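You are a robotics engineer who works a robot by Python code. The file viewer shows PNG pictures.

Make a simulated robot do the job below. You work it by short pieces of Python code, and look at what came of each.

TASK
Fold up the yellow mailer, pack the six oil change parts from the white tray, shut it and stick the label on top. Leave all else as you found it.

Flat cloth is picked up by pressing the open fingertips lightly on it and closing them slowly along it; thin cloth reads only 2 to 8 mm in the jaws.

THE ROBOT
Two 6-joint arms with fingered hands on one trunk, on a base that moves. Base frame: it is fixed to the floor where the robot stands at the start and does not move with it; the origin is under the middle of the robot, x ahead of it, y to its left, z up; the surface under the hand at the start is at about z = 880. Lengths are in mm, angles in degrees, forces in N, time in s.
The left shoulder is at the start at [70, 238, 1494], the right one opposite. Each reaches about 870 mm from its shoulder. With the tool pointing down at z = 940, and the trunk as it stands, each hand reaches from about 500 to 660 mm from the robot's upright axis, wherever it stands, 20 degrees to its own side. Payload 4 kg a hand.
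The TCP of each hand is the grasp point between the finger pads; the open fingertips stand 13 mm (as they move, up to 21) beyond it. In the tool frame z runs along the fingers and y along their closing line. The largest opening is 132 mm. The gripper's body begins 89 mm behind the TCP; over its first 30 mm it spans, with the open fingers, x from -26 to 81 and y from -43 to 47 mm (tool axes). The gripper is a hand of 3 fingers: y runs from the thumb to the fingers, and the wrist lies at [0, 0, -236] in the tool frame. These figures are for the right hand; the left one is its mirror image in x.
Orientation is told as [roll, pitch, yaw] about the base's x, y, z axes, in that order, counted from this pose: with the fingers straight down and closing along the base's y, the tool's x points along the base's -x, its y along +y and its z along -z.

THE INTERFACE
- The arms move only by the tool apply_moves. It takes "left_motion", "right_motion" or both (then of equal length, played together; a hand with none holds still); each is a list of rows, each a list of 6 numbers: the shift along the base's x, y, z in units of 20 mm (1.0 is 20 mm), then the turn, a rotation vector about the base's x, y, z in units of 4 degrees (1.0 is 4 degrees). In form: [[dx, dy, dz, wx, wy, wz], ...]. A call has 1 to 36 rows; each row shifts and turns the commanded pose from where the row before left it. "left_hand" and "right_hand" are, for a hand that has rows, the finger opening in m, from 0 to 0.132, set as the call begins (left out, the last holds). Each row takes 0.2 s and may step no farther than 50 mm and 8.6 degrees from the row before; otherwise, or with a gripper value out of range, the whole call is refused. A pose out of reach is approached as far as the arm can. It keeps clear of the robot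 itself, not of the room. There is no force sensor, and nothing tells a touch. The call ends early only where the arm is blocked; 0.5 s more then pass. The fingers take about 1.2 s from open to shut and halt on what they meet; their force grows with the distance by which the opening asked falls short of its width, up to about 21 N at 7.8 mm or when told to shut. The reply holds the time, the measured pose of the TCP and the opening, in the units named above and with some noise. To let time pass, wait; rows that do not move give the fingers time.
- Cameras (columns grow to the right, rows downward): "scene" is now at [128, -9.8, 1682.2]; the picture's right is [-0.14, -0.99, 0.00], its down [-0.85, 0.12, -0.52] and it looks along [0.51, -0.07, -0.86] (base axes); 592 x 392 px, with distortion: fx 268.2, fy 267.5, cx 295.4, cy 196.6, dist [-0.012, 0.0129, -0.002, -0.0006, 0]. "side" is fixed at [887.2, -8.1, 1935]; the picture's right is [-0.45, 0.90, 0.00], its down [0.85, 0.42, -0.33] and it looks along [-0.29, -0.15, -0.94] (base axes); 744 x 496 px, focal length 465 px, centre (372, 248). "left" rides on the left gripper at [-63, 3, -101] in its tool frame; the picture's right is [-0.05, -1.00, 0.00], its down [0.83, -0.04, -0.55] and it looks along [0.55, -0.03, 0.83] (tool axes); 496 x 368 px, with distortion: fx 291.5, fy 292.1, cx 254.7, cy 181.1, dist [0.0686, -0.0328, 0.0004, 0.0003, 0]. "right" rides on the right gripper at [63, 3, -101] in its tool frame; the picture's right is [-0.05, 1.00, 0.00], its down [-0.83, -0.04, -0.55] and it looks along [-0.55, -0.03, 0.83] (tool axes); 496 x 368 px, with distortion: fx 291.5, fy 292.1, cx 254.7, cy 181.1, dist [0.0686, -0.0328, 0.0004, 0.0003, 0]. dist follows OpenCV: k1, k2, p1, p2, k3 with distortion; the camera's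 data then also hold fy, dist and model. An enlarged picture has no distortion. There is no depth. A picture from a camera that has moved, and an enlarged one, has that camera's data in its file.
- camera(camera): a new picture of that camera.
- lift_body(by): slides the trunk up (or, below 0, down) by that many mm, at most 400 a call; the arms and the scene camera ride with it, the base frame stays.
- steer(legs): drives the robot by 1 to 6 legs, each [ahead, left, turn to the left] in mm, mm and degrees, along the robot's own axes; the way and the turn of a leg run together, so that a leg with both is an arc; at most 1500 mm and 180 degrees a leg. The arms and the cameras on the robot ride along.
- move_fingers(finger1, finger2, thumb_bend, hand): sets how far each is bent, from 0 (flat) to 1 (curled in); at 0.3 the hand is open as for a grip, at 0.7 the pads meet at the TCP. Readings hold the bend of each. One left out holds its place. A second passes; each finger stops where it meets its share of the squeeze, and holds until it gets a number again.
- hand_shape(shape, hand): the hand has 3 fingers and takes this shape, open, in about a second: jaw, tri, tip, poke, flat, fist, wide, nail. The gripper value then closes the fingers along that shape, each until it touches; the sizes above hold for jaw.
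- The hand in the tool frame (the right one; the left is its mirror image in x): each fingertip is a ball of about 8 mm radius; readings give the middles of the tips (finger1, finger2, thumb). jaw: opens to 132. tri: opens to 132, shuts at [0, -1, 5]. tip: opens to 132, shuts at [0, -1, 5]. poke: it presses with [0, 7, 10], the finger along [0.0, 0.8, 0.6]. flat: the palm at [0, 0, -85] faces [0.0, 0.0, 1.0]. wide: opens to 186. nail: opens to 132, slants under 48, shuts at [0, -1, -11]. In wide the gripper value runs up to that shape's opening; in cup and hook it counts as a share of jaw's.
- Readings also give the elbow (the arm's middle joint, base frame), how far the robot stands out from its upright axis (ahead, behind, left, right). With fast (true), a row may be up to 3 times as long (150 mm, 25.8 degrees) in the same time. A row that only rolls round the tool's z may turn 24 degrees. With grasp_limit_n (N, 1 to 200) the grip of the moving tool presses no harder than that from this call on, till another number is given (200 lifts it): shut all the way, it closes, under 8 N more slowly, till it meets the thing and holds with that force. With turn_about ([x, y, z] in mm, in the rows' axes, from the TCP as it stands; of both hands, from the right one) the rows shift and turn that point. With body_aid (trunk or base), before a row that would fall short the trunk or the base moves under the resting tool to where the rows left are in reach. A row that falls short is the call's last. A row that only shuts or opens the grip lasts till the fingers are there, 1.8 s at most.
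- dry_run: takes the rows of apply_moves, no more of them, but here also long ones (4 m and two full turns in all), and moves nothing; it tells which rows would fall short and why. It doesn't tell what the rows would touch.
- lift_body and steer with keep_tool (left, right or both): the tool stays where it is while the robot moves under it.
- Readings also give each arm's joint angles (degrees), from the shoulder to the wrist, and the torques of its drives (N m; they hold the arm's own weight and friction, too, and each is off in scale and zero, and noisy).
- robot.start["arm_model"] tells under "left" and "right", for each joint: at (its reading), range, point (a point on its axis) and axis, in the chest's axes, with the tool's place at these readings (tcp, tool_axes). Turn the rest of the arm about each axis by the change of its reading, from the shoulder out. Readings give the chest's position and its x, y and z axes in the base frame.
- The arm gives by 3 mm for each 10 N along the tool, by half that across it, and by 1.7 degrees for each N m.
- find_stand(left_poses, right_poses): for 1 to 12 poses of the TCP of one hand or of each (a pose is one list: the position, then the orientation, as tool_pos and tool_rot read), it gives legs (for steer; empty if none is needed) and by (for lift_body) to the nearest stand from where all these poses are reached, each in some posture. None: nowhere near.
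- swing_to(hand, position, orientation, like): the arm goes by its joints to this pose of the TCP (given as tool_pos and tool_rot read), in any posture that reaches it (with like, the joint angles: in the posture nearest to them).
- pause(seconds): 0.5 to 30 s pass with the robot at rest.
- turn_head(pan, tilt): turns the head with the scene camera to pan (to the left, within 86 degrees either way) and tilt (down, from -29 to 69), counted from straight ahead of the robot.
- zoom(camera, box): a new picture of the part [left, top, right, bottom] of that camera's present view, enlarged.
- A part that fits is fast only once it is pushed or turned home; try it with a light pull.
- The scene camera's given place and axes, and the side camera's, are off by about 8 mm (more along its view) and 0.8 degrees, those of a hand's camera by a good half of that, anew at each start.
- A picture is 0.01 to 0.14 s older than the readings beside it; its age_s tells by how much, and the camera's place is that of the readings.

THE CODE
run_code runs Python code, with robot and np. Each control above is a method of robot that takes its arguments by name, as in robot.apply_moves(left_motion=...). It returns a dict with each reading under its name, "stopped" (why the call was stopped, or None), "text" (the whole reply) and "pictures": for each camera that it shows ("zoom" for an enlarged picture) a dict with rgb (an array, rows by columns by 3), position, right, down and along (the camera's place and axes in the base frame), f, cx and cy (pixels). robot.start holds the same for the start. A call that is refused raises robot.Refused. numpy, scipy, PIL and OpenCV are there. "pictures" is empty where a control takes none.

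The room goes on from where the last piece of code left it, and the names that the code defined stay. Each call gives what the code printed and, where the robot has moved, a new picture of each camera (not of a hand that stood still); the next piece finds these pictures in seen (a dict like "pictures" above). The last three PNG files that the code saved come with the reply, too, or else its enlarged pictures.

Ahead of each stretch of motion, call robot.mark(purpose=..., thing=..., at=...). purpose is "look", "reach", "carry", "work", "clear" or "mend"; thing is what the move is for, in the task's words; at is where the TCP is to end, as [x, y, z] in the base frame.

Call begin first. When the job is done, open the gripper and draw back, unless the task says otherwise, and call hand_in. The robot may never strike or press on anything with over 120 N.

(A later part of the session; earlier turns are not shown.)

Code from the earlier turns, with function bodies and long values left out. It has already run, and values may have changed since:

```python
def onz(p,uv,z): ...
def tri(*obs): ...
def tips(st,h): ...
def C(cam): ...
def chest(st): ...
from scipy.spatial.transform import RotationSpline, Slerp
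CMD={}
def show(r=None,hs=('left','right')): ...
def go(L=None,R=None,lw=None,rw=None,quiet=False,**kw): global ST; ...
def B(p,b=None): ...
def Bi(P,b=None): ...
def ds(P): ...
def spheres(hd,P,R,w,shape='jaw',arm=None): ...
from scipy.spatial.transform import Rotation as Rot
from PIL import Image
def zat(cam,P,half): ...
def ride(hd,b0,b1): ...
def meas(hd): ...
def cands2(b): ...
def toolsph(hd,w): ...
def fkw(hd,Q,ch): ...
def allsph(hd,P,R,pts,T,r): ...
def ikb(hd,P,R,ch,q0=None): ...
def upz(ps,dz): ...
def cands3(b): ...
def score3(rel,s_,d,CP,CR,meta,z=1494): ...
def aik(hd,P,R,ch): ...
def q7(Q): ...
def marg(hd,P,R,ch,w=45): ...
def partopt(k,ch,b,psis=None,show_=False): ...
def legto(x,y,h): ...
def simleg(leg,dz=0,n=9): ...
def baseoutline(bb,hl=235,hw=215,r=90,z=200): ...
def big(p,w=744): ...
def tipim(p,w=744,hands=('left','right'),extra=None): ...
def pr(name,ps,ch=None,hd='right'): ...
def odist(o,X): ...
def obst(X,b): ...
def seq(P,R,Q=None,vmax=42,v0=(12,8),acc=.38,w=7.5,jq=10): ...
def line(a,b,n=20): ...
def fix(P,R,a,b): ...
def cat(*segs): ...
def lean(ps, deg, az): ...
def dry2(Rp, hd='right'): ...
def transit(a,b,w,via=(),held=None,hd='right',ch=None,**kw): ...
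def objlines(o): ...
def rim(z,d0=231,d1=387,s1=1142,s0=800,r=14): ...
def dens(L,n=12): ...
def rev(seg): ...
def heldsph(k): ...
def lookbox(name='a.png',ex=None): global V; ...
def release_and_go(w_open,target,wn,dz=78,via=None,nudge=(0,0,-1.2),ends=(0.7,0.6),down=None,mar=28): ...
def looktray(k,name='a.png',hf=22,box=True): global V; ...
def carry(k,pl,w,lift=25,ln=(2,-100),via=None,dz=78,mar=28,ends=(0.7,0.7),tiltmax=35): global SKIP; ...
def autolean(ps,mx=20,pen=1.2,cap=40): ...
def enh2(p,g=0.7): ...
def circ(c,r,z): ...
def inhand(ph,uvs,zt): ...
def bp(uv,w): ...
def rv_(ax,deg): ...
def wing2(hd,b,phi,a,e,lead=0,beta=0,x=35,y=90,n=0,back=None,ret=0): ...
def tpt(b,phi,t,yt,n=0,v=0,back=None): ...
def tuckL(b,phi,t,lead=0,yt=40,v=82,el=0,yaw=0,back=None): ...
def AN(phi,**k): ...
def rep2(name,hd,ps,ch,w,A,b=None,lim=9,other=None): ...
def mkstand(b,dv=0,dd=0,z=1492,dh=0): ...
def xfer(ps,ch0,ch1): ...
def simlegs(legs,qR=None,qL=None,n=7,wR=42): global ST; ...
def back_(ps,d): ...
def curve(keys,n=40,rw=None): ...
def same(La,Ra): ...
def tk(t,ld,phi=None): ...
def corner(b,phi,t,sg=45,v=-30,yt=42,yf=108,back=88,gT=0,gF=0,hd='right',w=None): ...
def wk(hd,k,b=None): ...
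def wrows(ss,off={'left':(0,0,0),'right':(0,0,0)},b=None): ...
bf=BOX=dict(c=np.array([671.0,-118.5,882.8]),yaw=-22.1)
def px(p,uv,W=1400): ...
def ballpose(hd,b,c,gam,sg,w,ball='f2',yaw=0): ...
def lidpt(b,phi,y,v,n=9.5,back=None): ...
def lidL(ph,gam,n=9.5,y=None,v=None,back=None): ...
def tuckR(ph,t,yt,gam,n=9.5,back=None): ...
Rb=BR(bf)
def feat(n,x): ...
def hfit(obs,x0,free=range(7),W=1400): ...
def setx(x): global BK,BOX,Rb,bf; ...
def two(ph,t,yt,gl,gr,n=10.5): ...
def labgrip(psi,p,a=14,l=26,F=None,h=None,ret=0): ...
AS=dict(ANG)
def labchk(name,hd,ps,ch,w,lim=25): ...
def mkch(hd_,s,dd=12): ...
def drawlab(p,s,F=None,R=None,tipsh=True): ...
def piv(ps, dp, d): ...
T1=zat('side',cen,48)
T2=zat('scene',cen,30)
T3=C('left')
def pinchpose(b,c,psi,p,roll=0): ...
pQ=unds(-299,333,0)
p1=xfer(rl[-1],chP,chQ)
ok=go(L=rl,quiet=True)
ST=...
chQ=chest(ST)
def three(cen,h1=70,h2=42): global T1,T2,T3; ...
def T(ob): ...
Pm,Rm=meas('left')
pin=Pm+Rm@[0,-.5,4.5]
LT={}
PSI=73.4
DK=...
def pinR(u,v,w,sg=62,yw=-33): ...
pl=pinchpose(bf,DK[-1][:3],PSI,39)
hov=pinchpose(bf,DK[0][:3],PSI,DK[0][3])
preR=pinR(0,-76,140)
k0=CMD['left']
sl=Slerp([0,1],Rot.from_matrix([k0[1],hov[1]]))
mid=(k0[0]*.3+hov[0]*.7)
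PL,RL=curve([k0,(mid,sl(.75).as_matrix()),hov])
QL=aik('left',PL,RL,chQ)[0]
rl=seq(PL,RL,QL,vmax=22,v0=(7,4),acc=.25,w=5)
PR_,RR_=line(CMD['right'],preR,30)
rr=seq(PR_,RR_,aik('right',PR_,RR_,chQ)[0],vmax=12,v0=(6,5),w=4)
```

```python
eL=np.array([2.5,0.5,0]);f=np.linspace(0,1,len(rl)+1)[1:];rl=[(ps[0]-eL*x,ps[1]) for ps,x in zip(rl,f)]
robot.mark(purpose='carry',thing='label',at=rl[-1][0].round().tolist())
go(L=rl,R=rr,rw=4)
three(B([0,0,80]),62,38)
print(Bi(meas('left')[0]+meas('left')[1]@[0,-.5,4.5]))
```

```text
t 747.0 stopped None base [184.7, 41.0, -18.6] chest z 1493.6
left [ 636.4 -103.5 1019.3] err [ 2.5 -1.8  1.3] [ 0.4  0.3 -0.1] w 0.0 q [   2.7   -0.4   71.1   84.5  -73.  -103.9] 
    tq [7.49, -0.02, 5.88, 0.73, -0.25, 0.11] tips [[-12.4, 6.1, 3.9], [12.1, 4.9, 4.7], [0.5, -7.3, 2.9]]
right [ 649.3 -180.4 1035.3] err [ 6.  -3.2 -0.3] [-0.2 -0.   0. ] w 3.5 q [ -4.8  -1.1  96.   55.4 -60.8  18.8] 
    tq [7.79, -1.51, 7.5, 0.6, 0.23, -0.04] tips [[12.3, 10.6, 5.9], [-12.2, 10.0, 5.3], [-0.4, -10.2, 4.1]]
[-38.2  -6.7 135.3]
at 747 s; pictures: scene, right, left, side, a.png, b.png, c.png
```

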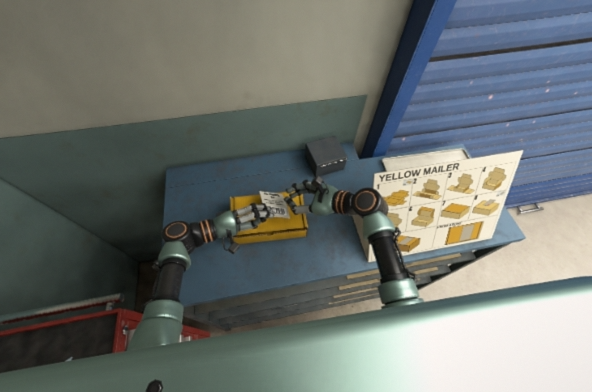

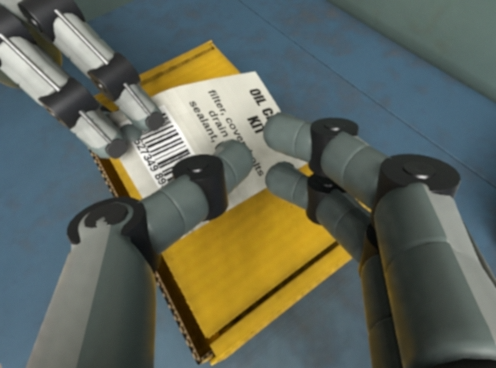

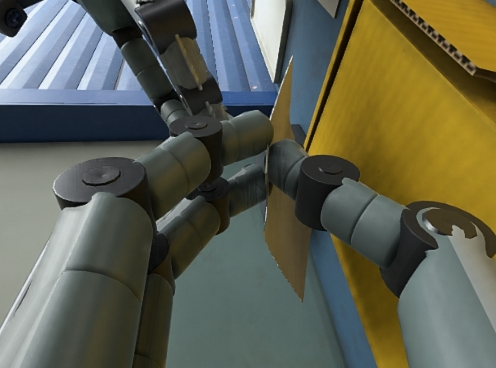

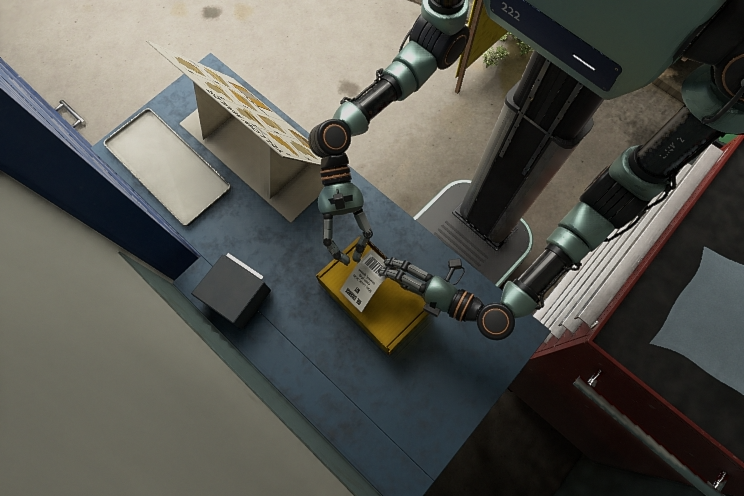

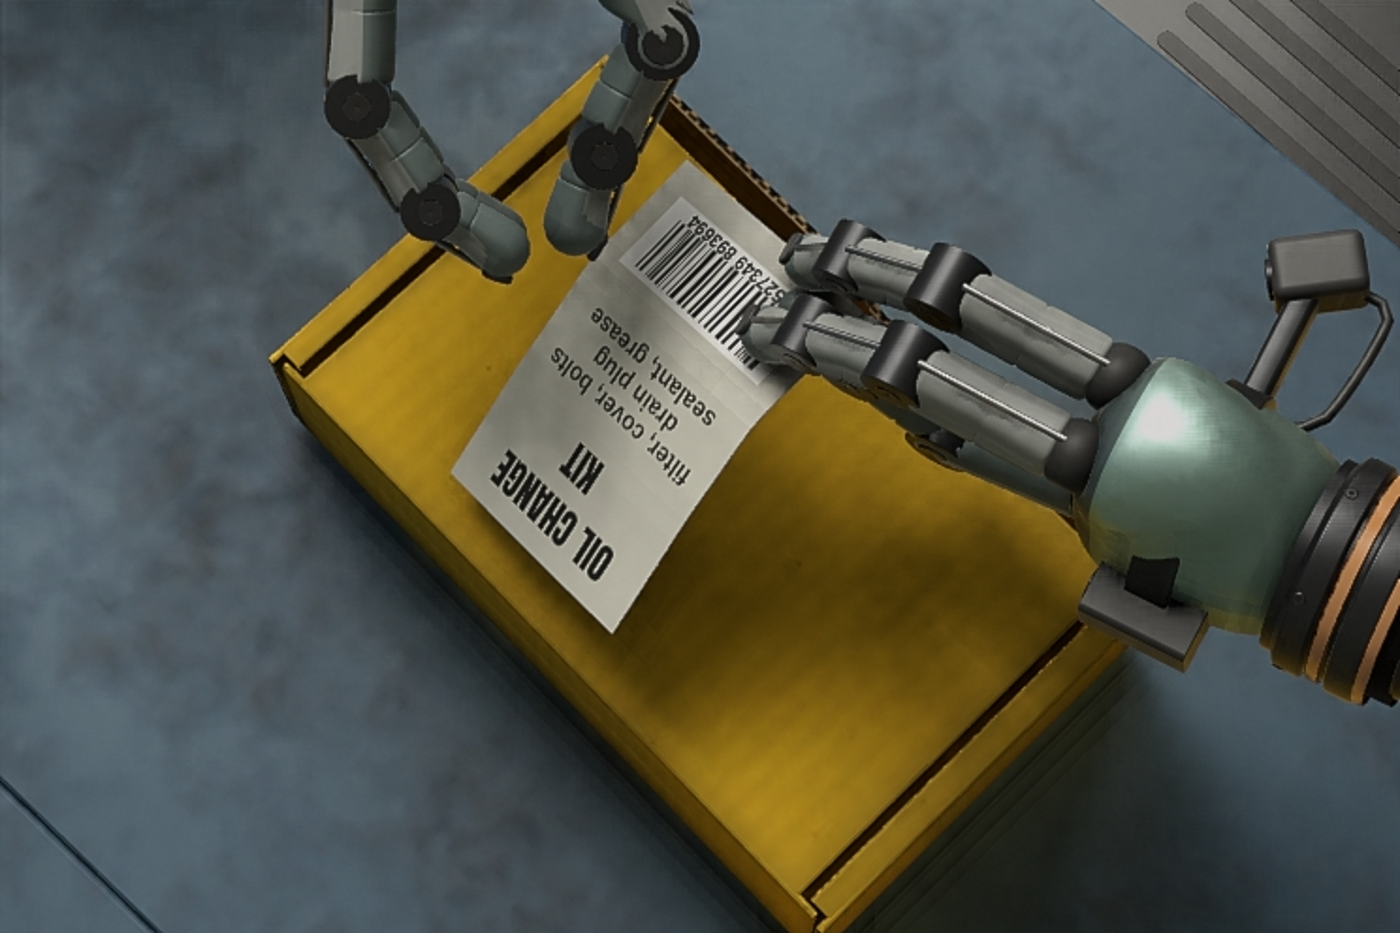

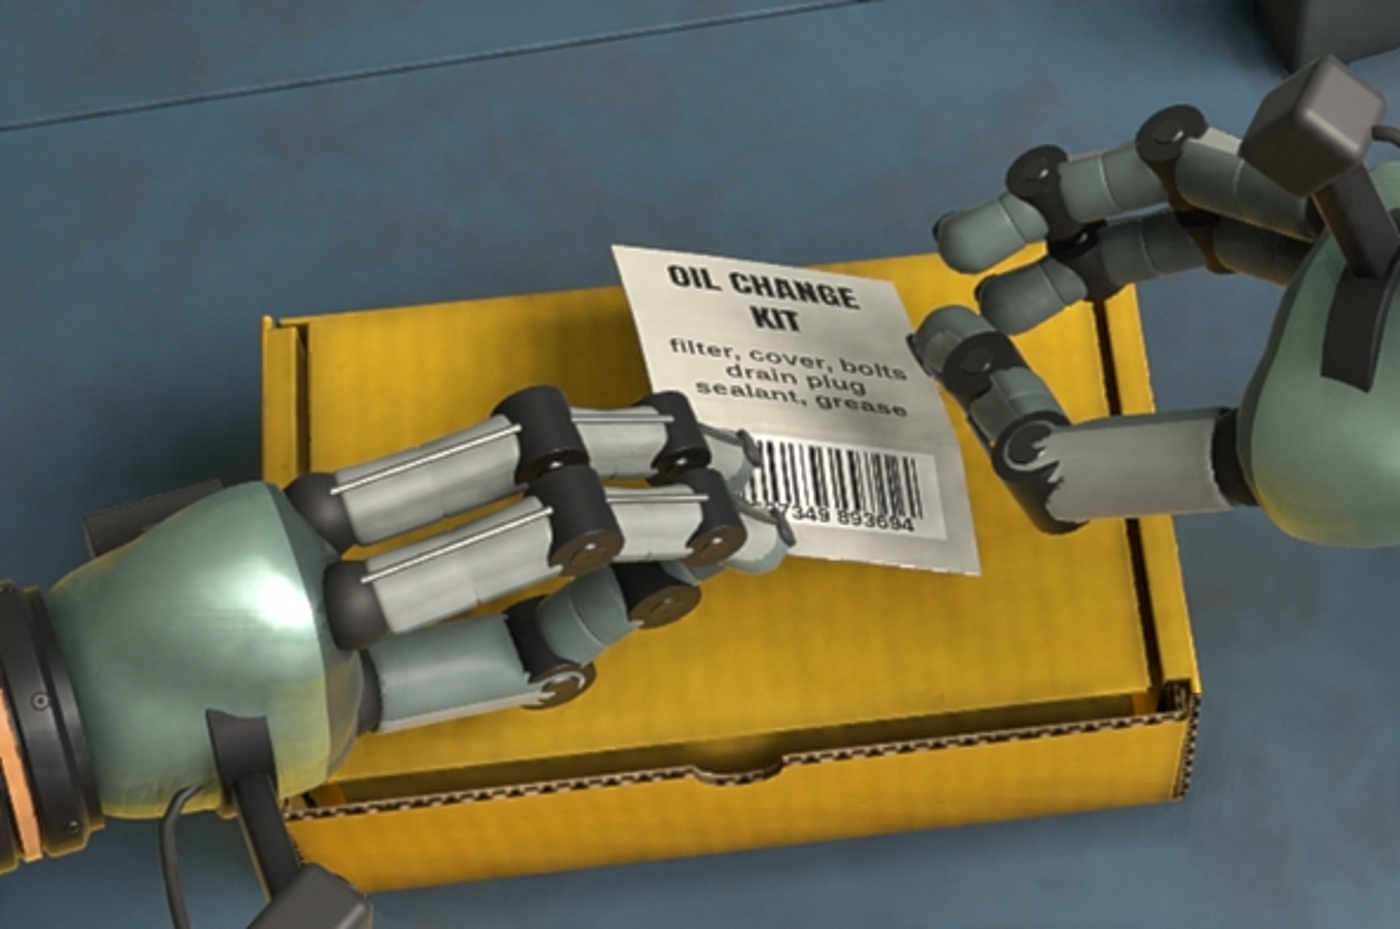

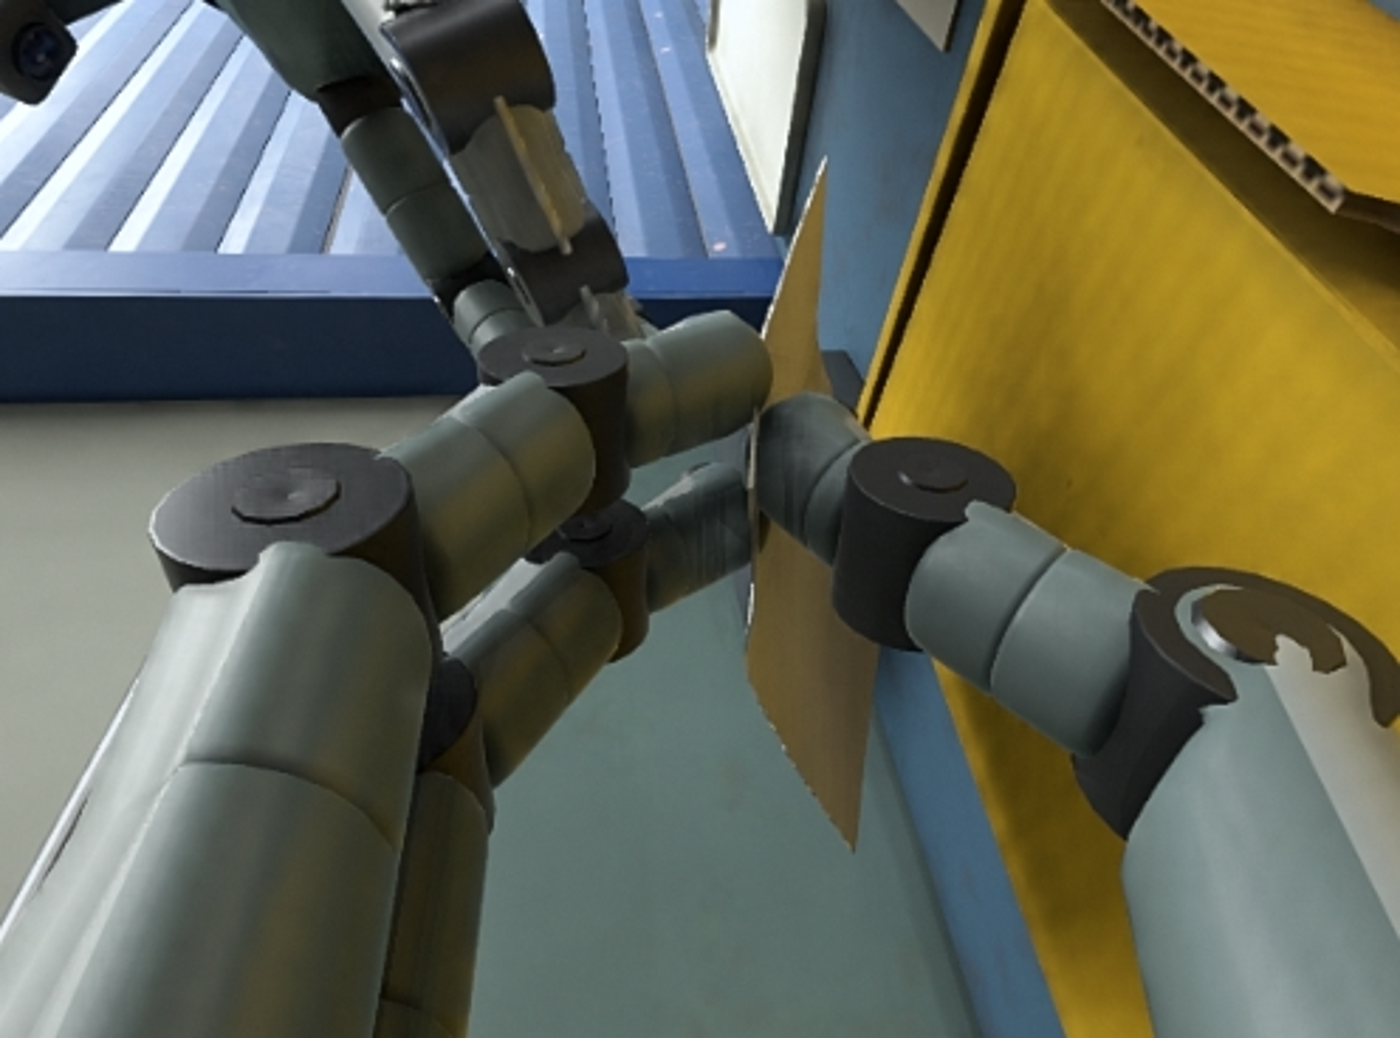

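```python
for k,ob in {'FR':[(T1,(689,160)),(T2,(981,574))],'BR':[(T1,(451,471)),(T2,(891,281))],'BL':[(T1,(613,633)),(T2,(611,244))],'HL':[(T1,(805,893)),(T2,(309,326))]}.items():
    X,e=T(ob);print(k,Bi(X).round(1),e)
print([Bi(p).round(1) for p in tips(ST,'right')],[Bi(p).round(1) for p in tips(ST,'left')])
```

```text
FR [-52.6 -62.4 114.5] [0.7, 0.7]
BR [ 53.  -50.6  77.6] [0.3, 0.3]
BL [ 55.3  20.  105.6] [0.5, 0.5]
HL [ 62.7 103.5  67.8] [1.0, 1.0]
[array([ 13.9, -66.8, 160.6]), array([  6.9, -76.7, 139.3]), array([ -7.6, -61.9, 150.2])] [array([-49.9, -10.7, 141.9]), array([-26.3,  -4.3, 140.5]), array([-38.5,  -4. , 128.8])]
at 747 s; pictures: none, as the robot has not moved
```

```python
DK=[(-38.5,-7.5,130,9),(-38.5,-8.5,124,10),(-39.5,-7.5,117,13.5),(-40.5,-5.5,109,20),(-41.5,-3.5,102,27),(-42.2,-2,96,33),(-42.6,-1,92,37.5),(-42.8,-1,90.5,39)]
rl=[(lambda ps:(ps[0]-eL,ps[1]))(pinchpose(bf,k[:3],PSI,k[3])) for k in DK]
for k,ps in zip(DK,rl):
    N,X,r=spheres('left',ps[0]+[2.5,-1.8,0],ps[1],0);h=(X[:,2]-r-882.8);Lb=(X-bf['c'])@Rb;m=(abs(Lb[:,1])<125)&(Lb[:,0]>-88);print(h[m].min().round(1),end=' ')
robot.mark(purpose='carry',thing='label',at=rl[-1][0].round().tolist())
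go(L=rl)
three(B([0,0,70]),62,38)
print(Bi(meas('left')[0]+meas('left')[1]@[0,-.5,4.5]),[Bi(p).round(1) for p in tips(ST,'left')])
```

```text
82.5 77.5 73.9 72.6 73.2 73.9 75.0 74.3 t 748.9 stopped None base [184.7, 41.0, -18.6] chest z 1493.6
left [633.8 -98.6 975.8] err [ 2.4 -0.4 -0.7] [0.4 0.4 0.2] w 0.0 q [  1.2  -7.3  85.3  42.9 -75.8 -82.3] 
    tq [7.99, -1.69, 6.43, 0.56, 0.1, 0.02] tips [[-11.7, 7.4, 3.1], [12.1, 4.9, 4.7], [0.5, -7.3, 2.9]]
[-42.7  -1.8  89.8] [array([-52.7,  -9. ,  96.8]), array([-30. ,  -1.8,  93.7]), array([-43.8,   3.6,  85.5])]
at 749 s; pictures: scene, left, side, a.png, b.png, c.png
```

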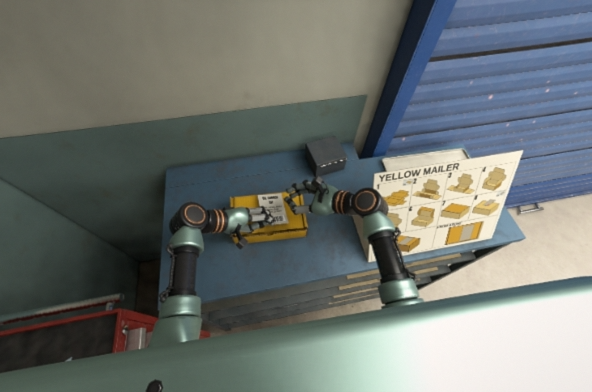

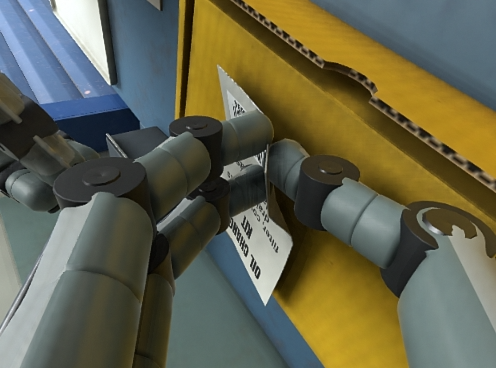

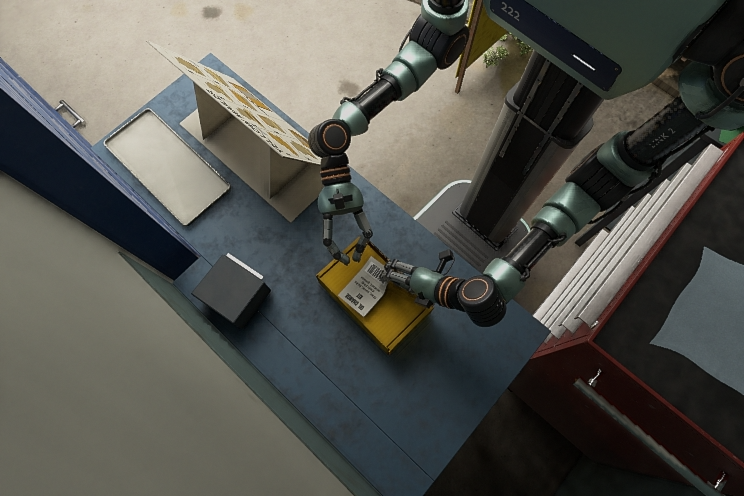

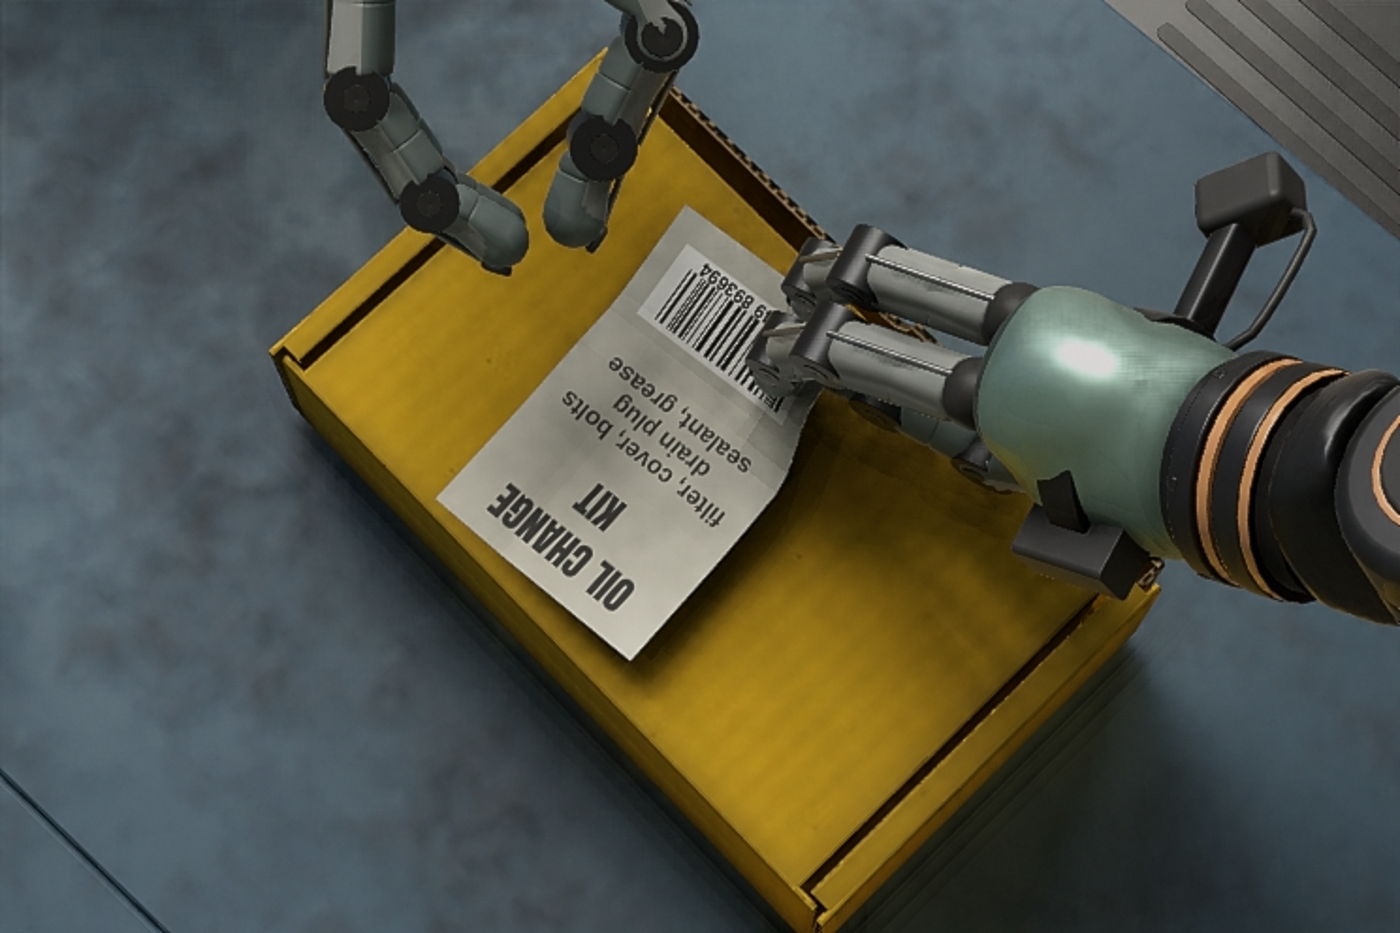

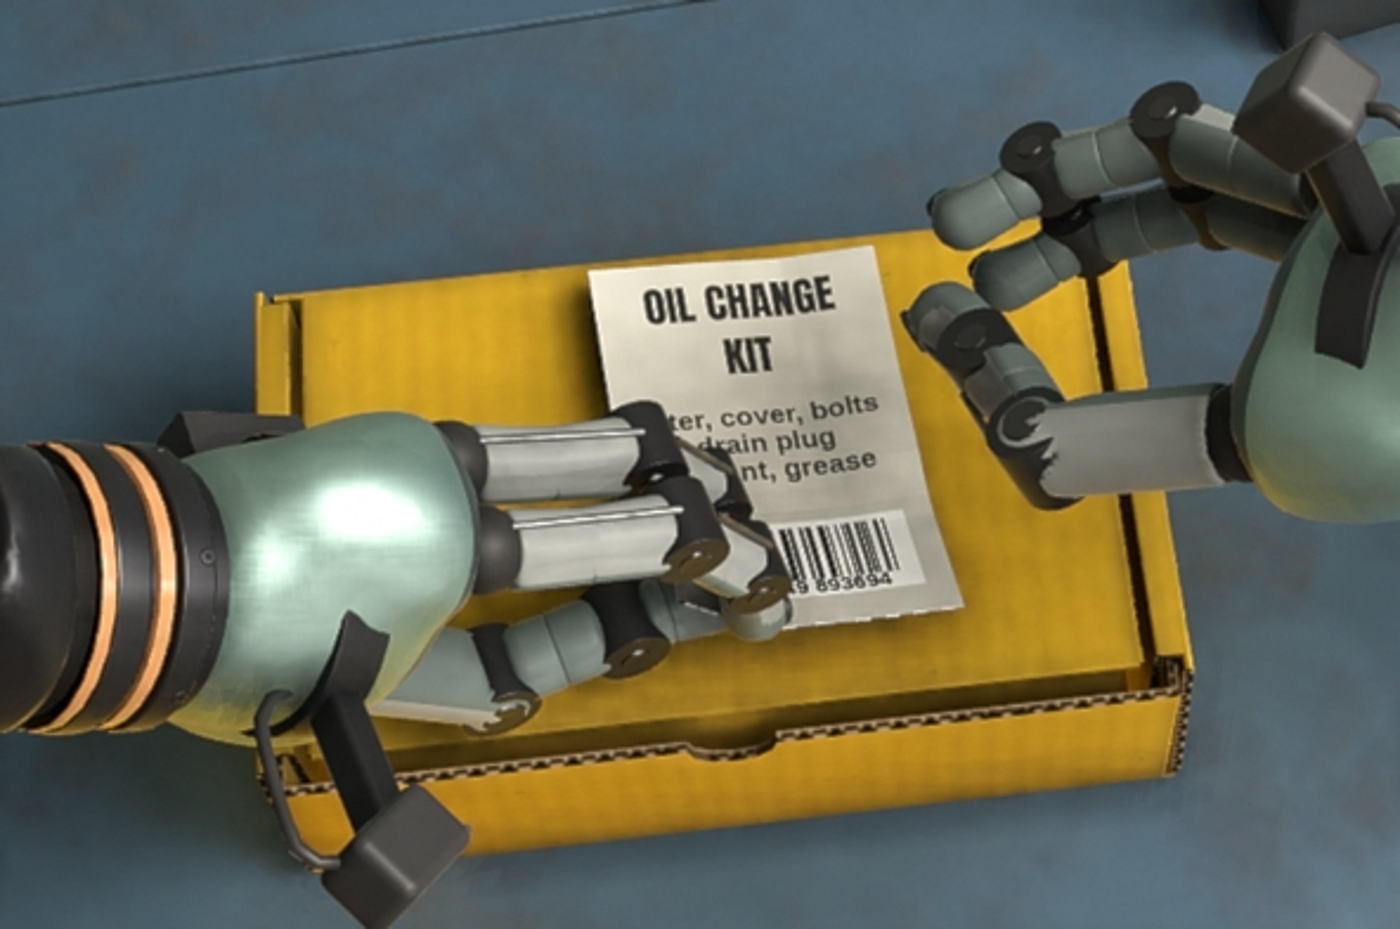

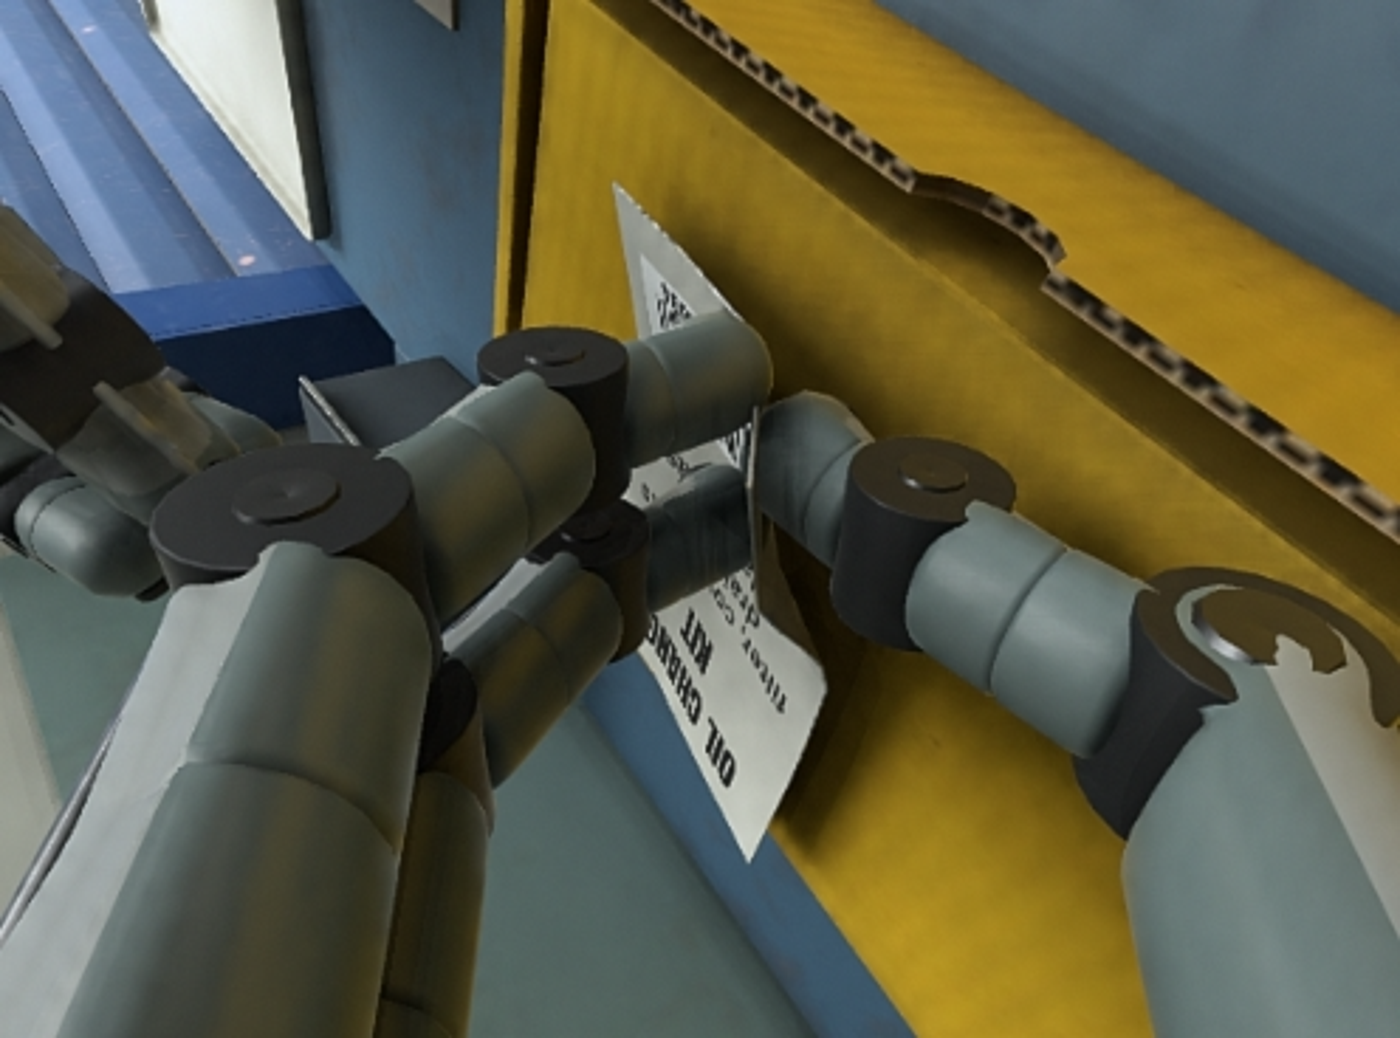

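```python
for k,ob in {'FR':[(T1,(686,205)),(T2,(963,607))],'BR':[(T1,(436,499)),(T2,(873,246))],'BL':[(T1,(630,661)),(T2,(587,270))],'bendR':[(T1,(594,325)),(T2,(918,452))],'HL':[(T1,(805,884)),(T2,(301,300))]}.items():
    X,e=T(ob);print(k,Bi(X).round(1),e)
for p,uvs in ((T1,((301,369),(500,575),(700,778),(680,137),(790,246))),(T2,((450,284),(900,235),(1140,664),(850,700),(500,738)))):
    print([Bi(onz(p,px(p,uv),882.8+(68.5 if (uv[1]<300 and p is T2) or (uv[1]>300 and p is T1) else 65.5)))[:2].round(1).tolist() for uv in uvs])
```

```text
FR [-49.6 -60.1  77. ] [0.2, 0.2]
BR [ 62.2 -48.   68.4] [0.4, 0.4]
BL [55.8 26.9 81.3] [0.3, 0.3]
bendR [ -5.  -53.   76.1] [0.8, 0.8]
HL [ 62.5 103.5  69.3] [0.8, 0.8]
[[64.3, -103.6], [64.0, -18.5], [62.9, 62.8], [-65.8, -79.3], [-65.5, -32.0]]
[[63.6, 63.8], [64.9, -55.9], [-64.9, -102.8], [-66.0, -30.2], [-65.9, 56.0]]
at 749 s; pictures: none, as the robot has not moved
```

```python
eR=np.array([5.5,-2.8,-.3])
rl=[(lambda ps:(ps[0]-eL,ps[1]))(pinchpose(bf,(-42.8-2.0*f_,-1+.3*f_,90.5),PSI+5.2*f_,39)) for f_ in (.2,.55,.85,1)]
tR=pinR(20,-42,98);tR=(tR[0]-eR,tR[1])
PR_,RR_=curve([CMD['right'],(CMD['right'][0]*.35+tR[0]*.65+[0,0,6],tR[1]),tR]);rr=seq(PR_,RR_,None,vmax=16,v0=(7,5))
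for ps in rr[-3:]: rep2('r','right',(ps[0]+eR,ps[1]),chQ,4,AS,other=(rl[-1][0]+eL,rl[-1][1],0))
robot.mark(purpose='carry',thing='label',at=rl[-1][0].round().tolist())
go(L=rl,R=rr)
three(B([0,0,70]),62,38)
print(Bi(meas('left')[0]+meas('left')[1]@[0,-.5,4.5]),[Bi(p).round(1) for p in tips(ST,'right')])
```

```text
r r [-1, -6, 86, 54, -57, 13] reach133 sign:wrist:30 OTHER:th:23
r r [-1, -6, 84, 54, -56, 12] reach127 sign:wrist:31 OTHER:th:19
r r [0, -6, 83, 55, -55, 11] reach123 sign:wrist:31 OTHER:th:17
t 750.7 stopped None base [184.7, 41.0, -18.6] chest z 1493.6
left [633.2 -98.  976.8] err [ 3.3 -0.7  0.3] [ 0.6  0.4 -0.1] w 0.0 q [  4.1  -6.5  82.2  44.1 -79.6 -85.6] 
    tq [7.52, -1.17, 6.65, 0.66, 0.09, 0.05] tips [[-11.7, 7.4, 3.1], [12.1, 4.9, 4.7], [0.5, -7.3, 2.9]]
right [ 672.2 -155.6  993.2] err [ 3.9 -6.2 -0.7] [-0.1  0.   0.1] w 3.5 q [ -1.   -5.7  84.   55.  -55.9  10.9] 
    tq [8.67, -2.36, 7.32, 0.52, 0.14, 0.03] tips [[12.3, 10.6, 5.9], [-12.2, 10.0, 5.3], [-0.4, -10.2, 4.1]]
[-43.7  -1.5  90.8] [array([ 26.9, -35.7, 118.5]), array([ 19.9, -45.5,  97.2]), array([  5.4, -30.7, 108.1])]
at 751 s; pictures: scene, right, left, side, a.png, b.png, c.png
```

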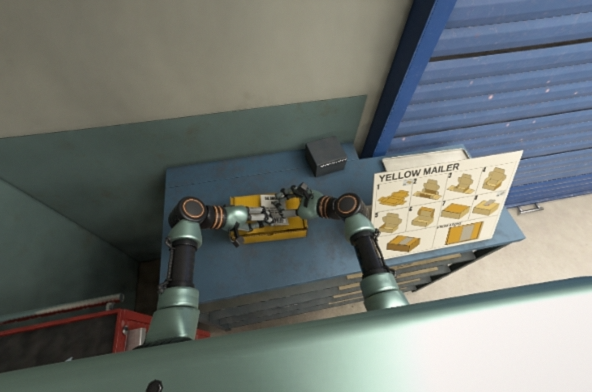

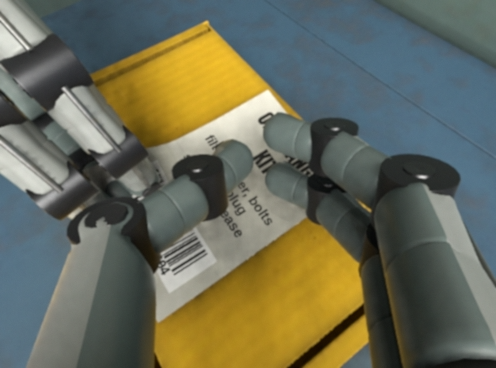

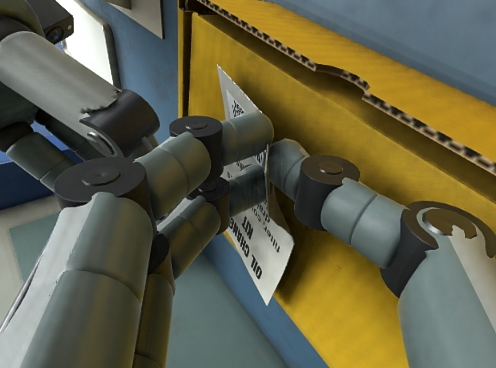

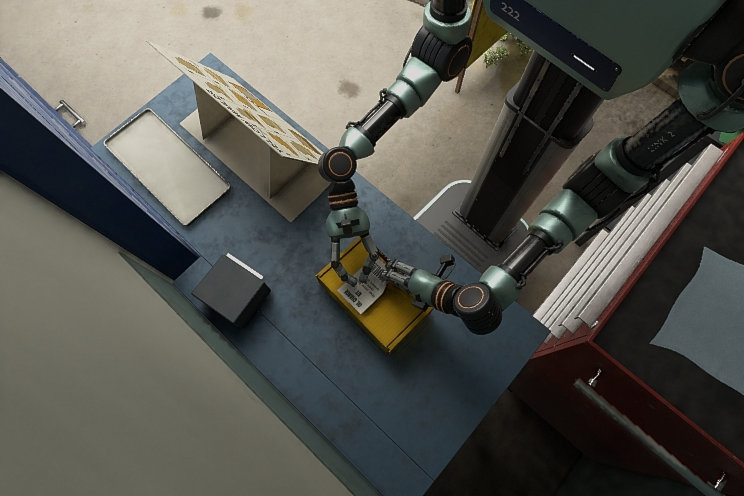

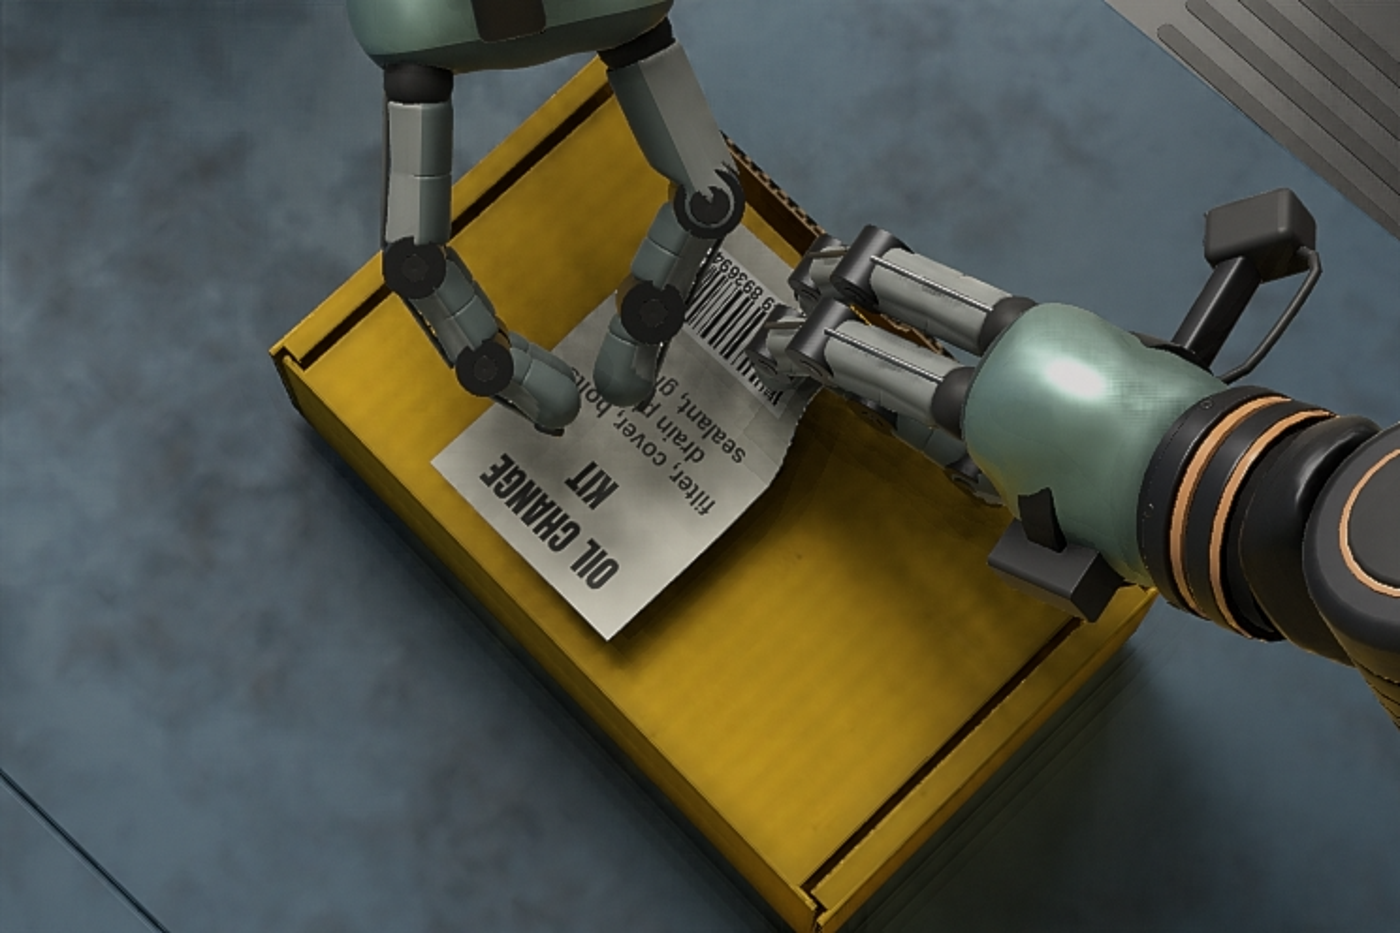

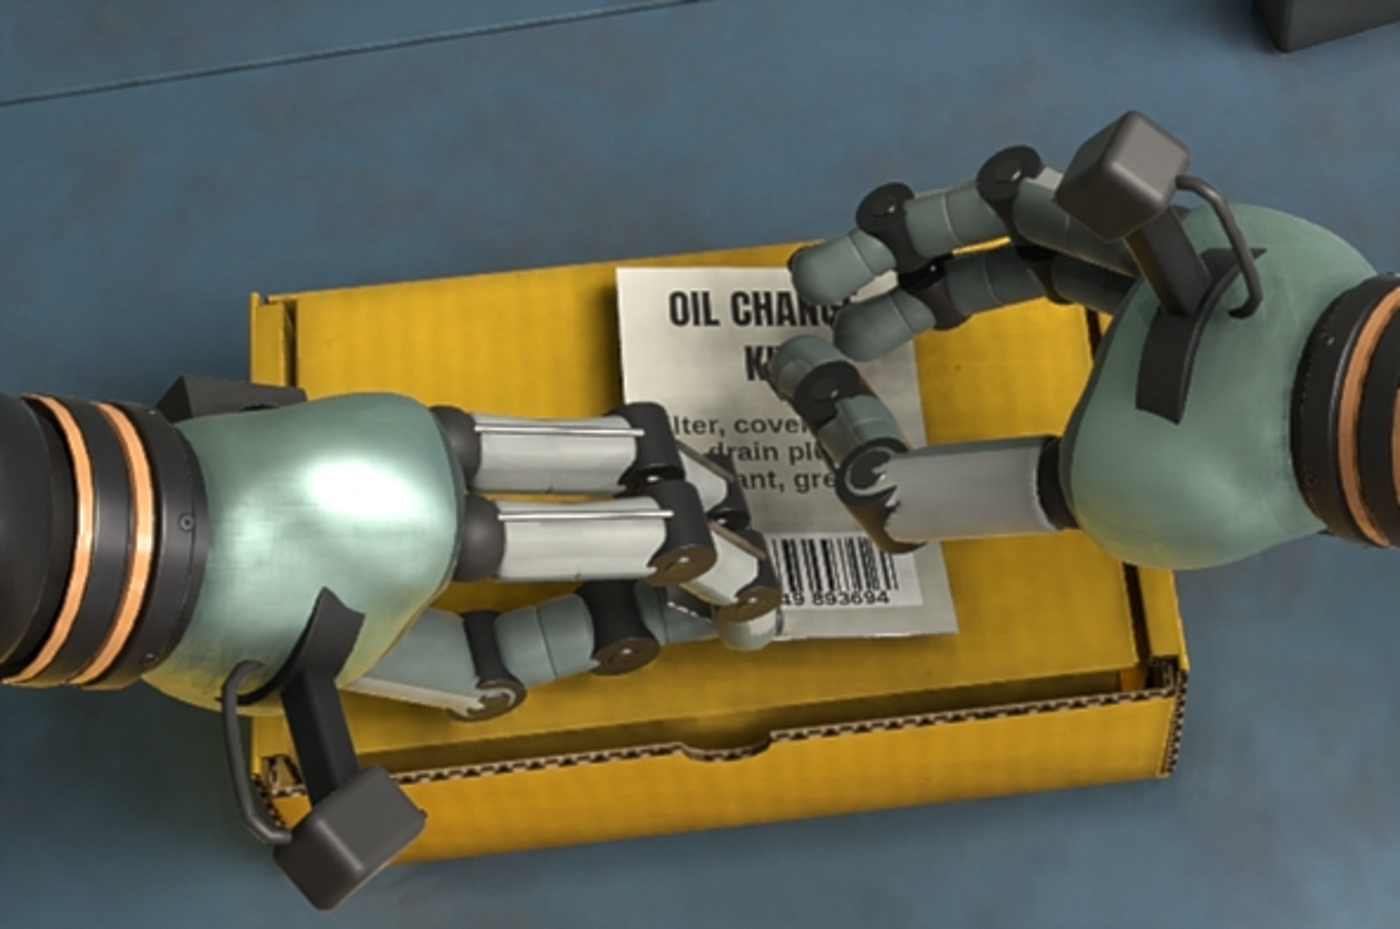

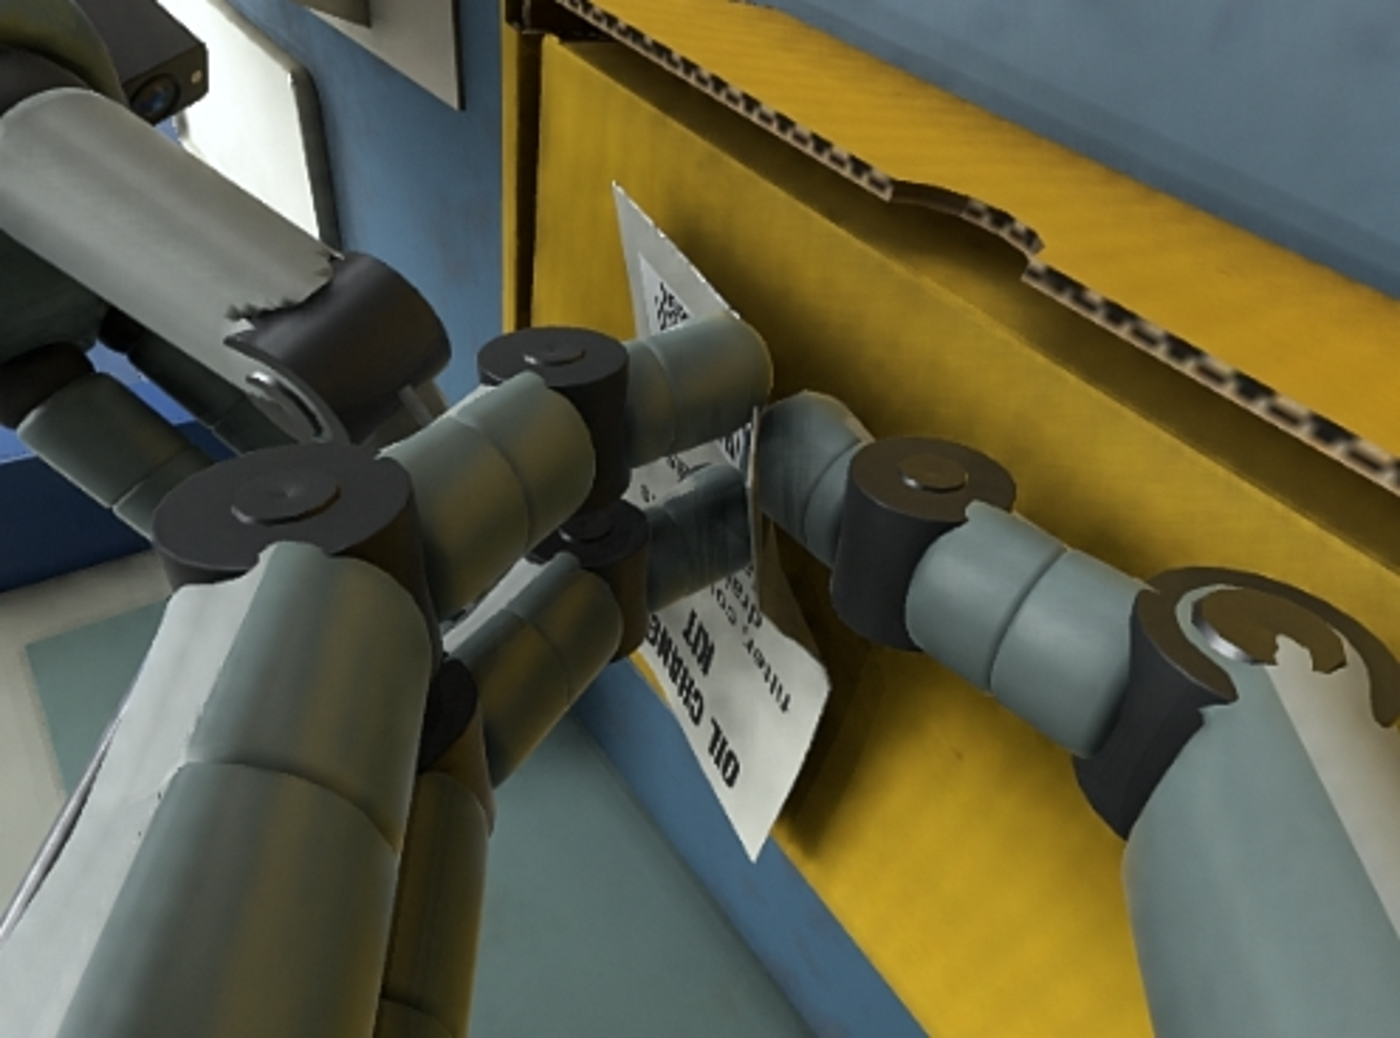

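```python
BRp=Bi(onz(T1,px(T1,(430,462)),882.8+68.8));BLp=Bi(T([(T1,(608,641)),(T2,(616,267))])[0]);FRp=Bi(T([(T2,(958,632)),(T3,(614,181))])[0]);print(BRp.round(1),BLp.round(1),FRp.round(1))
if abs(BRp[0]-56)<4 and abs(BLp[0]-56)<4 and abs(BRp[1]+58)<6:
    k0=CMD['right'];rr=[(k0[0]+Rb@[0,dv,dz],k0[1]) for dv,dz in ((1,-6),(2.3,-13),(3,-18),(3,-21.5),(3,-24))]
    robot.mark(purpose='work',thing='label',at=rr[-1][0].round().tolist())
    go(R=rr)
    three(B([0,0,70]),62,38)
    print([Bi(p).round(1) for p in tips(ST,'right')],[Bi(p).round(1) for p in tips(ST,'left')])
```

```text
[ 56.  -56.8  68.8] [56.3 18.2 80.5] [-56.3 -59.3  80.1]
t 751.8 stopped None base [184.7, 41.0, -18.6] chest z 1493.7
right [ 675.  -150.9  973.1] err [ 5.7 -4.4  3.2] [-0.2 -0.1  0.1] w 3.9 q [ -0.1  -5.9  78.9  57.4 -53.4   6.6] 
    tq [7.39, -1.27, 4.97, 0.1, 0.1, -0.02] tips [[12.3, 10.6, 5.9], [-12.2, 10.2, 5.4], [-0.4, -10.2, 4.1]]
[array([ 27.9, -30.3,  98.4]), array([ 21.2, -40.2,  77. ]), array([  6.4, -25.4,  88. ])] [array([-54.5,  -7.5,  97.9]), array([-31.3,  -2.5,  94.8]), array([-44.5,   4.2,  86.6])]
at 752 s; pictures: scene, right, side, a.png, b.png, c.png
```

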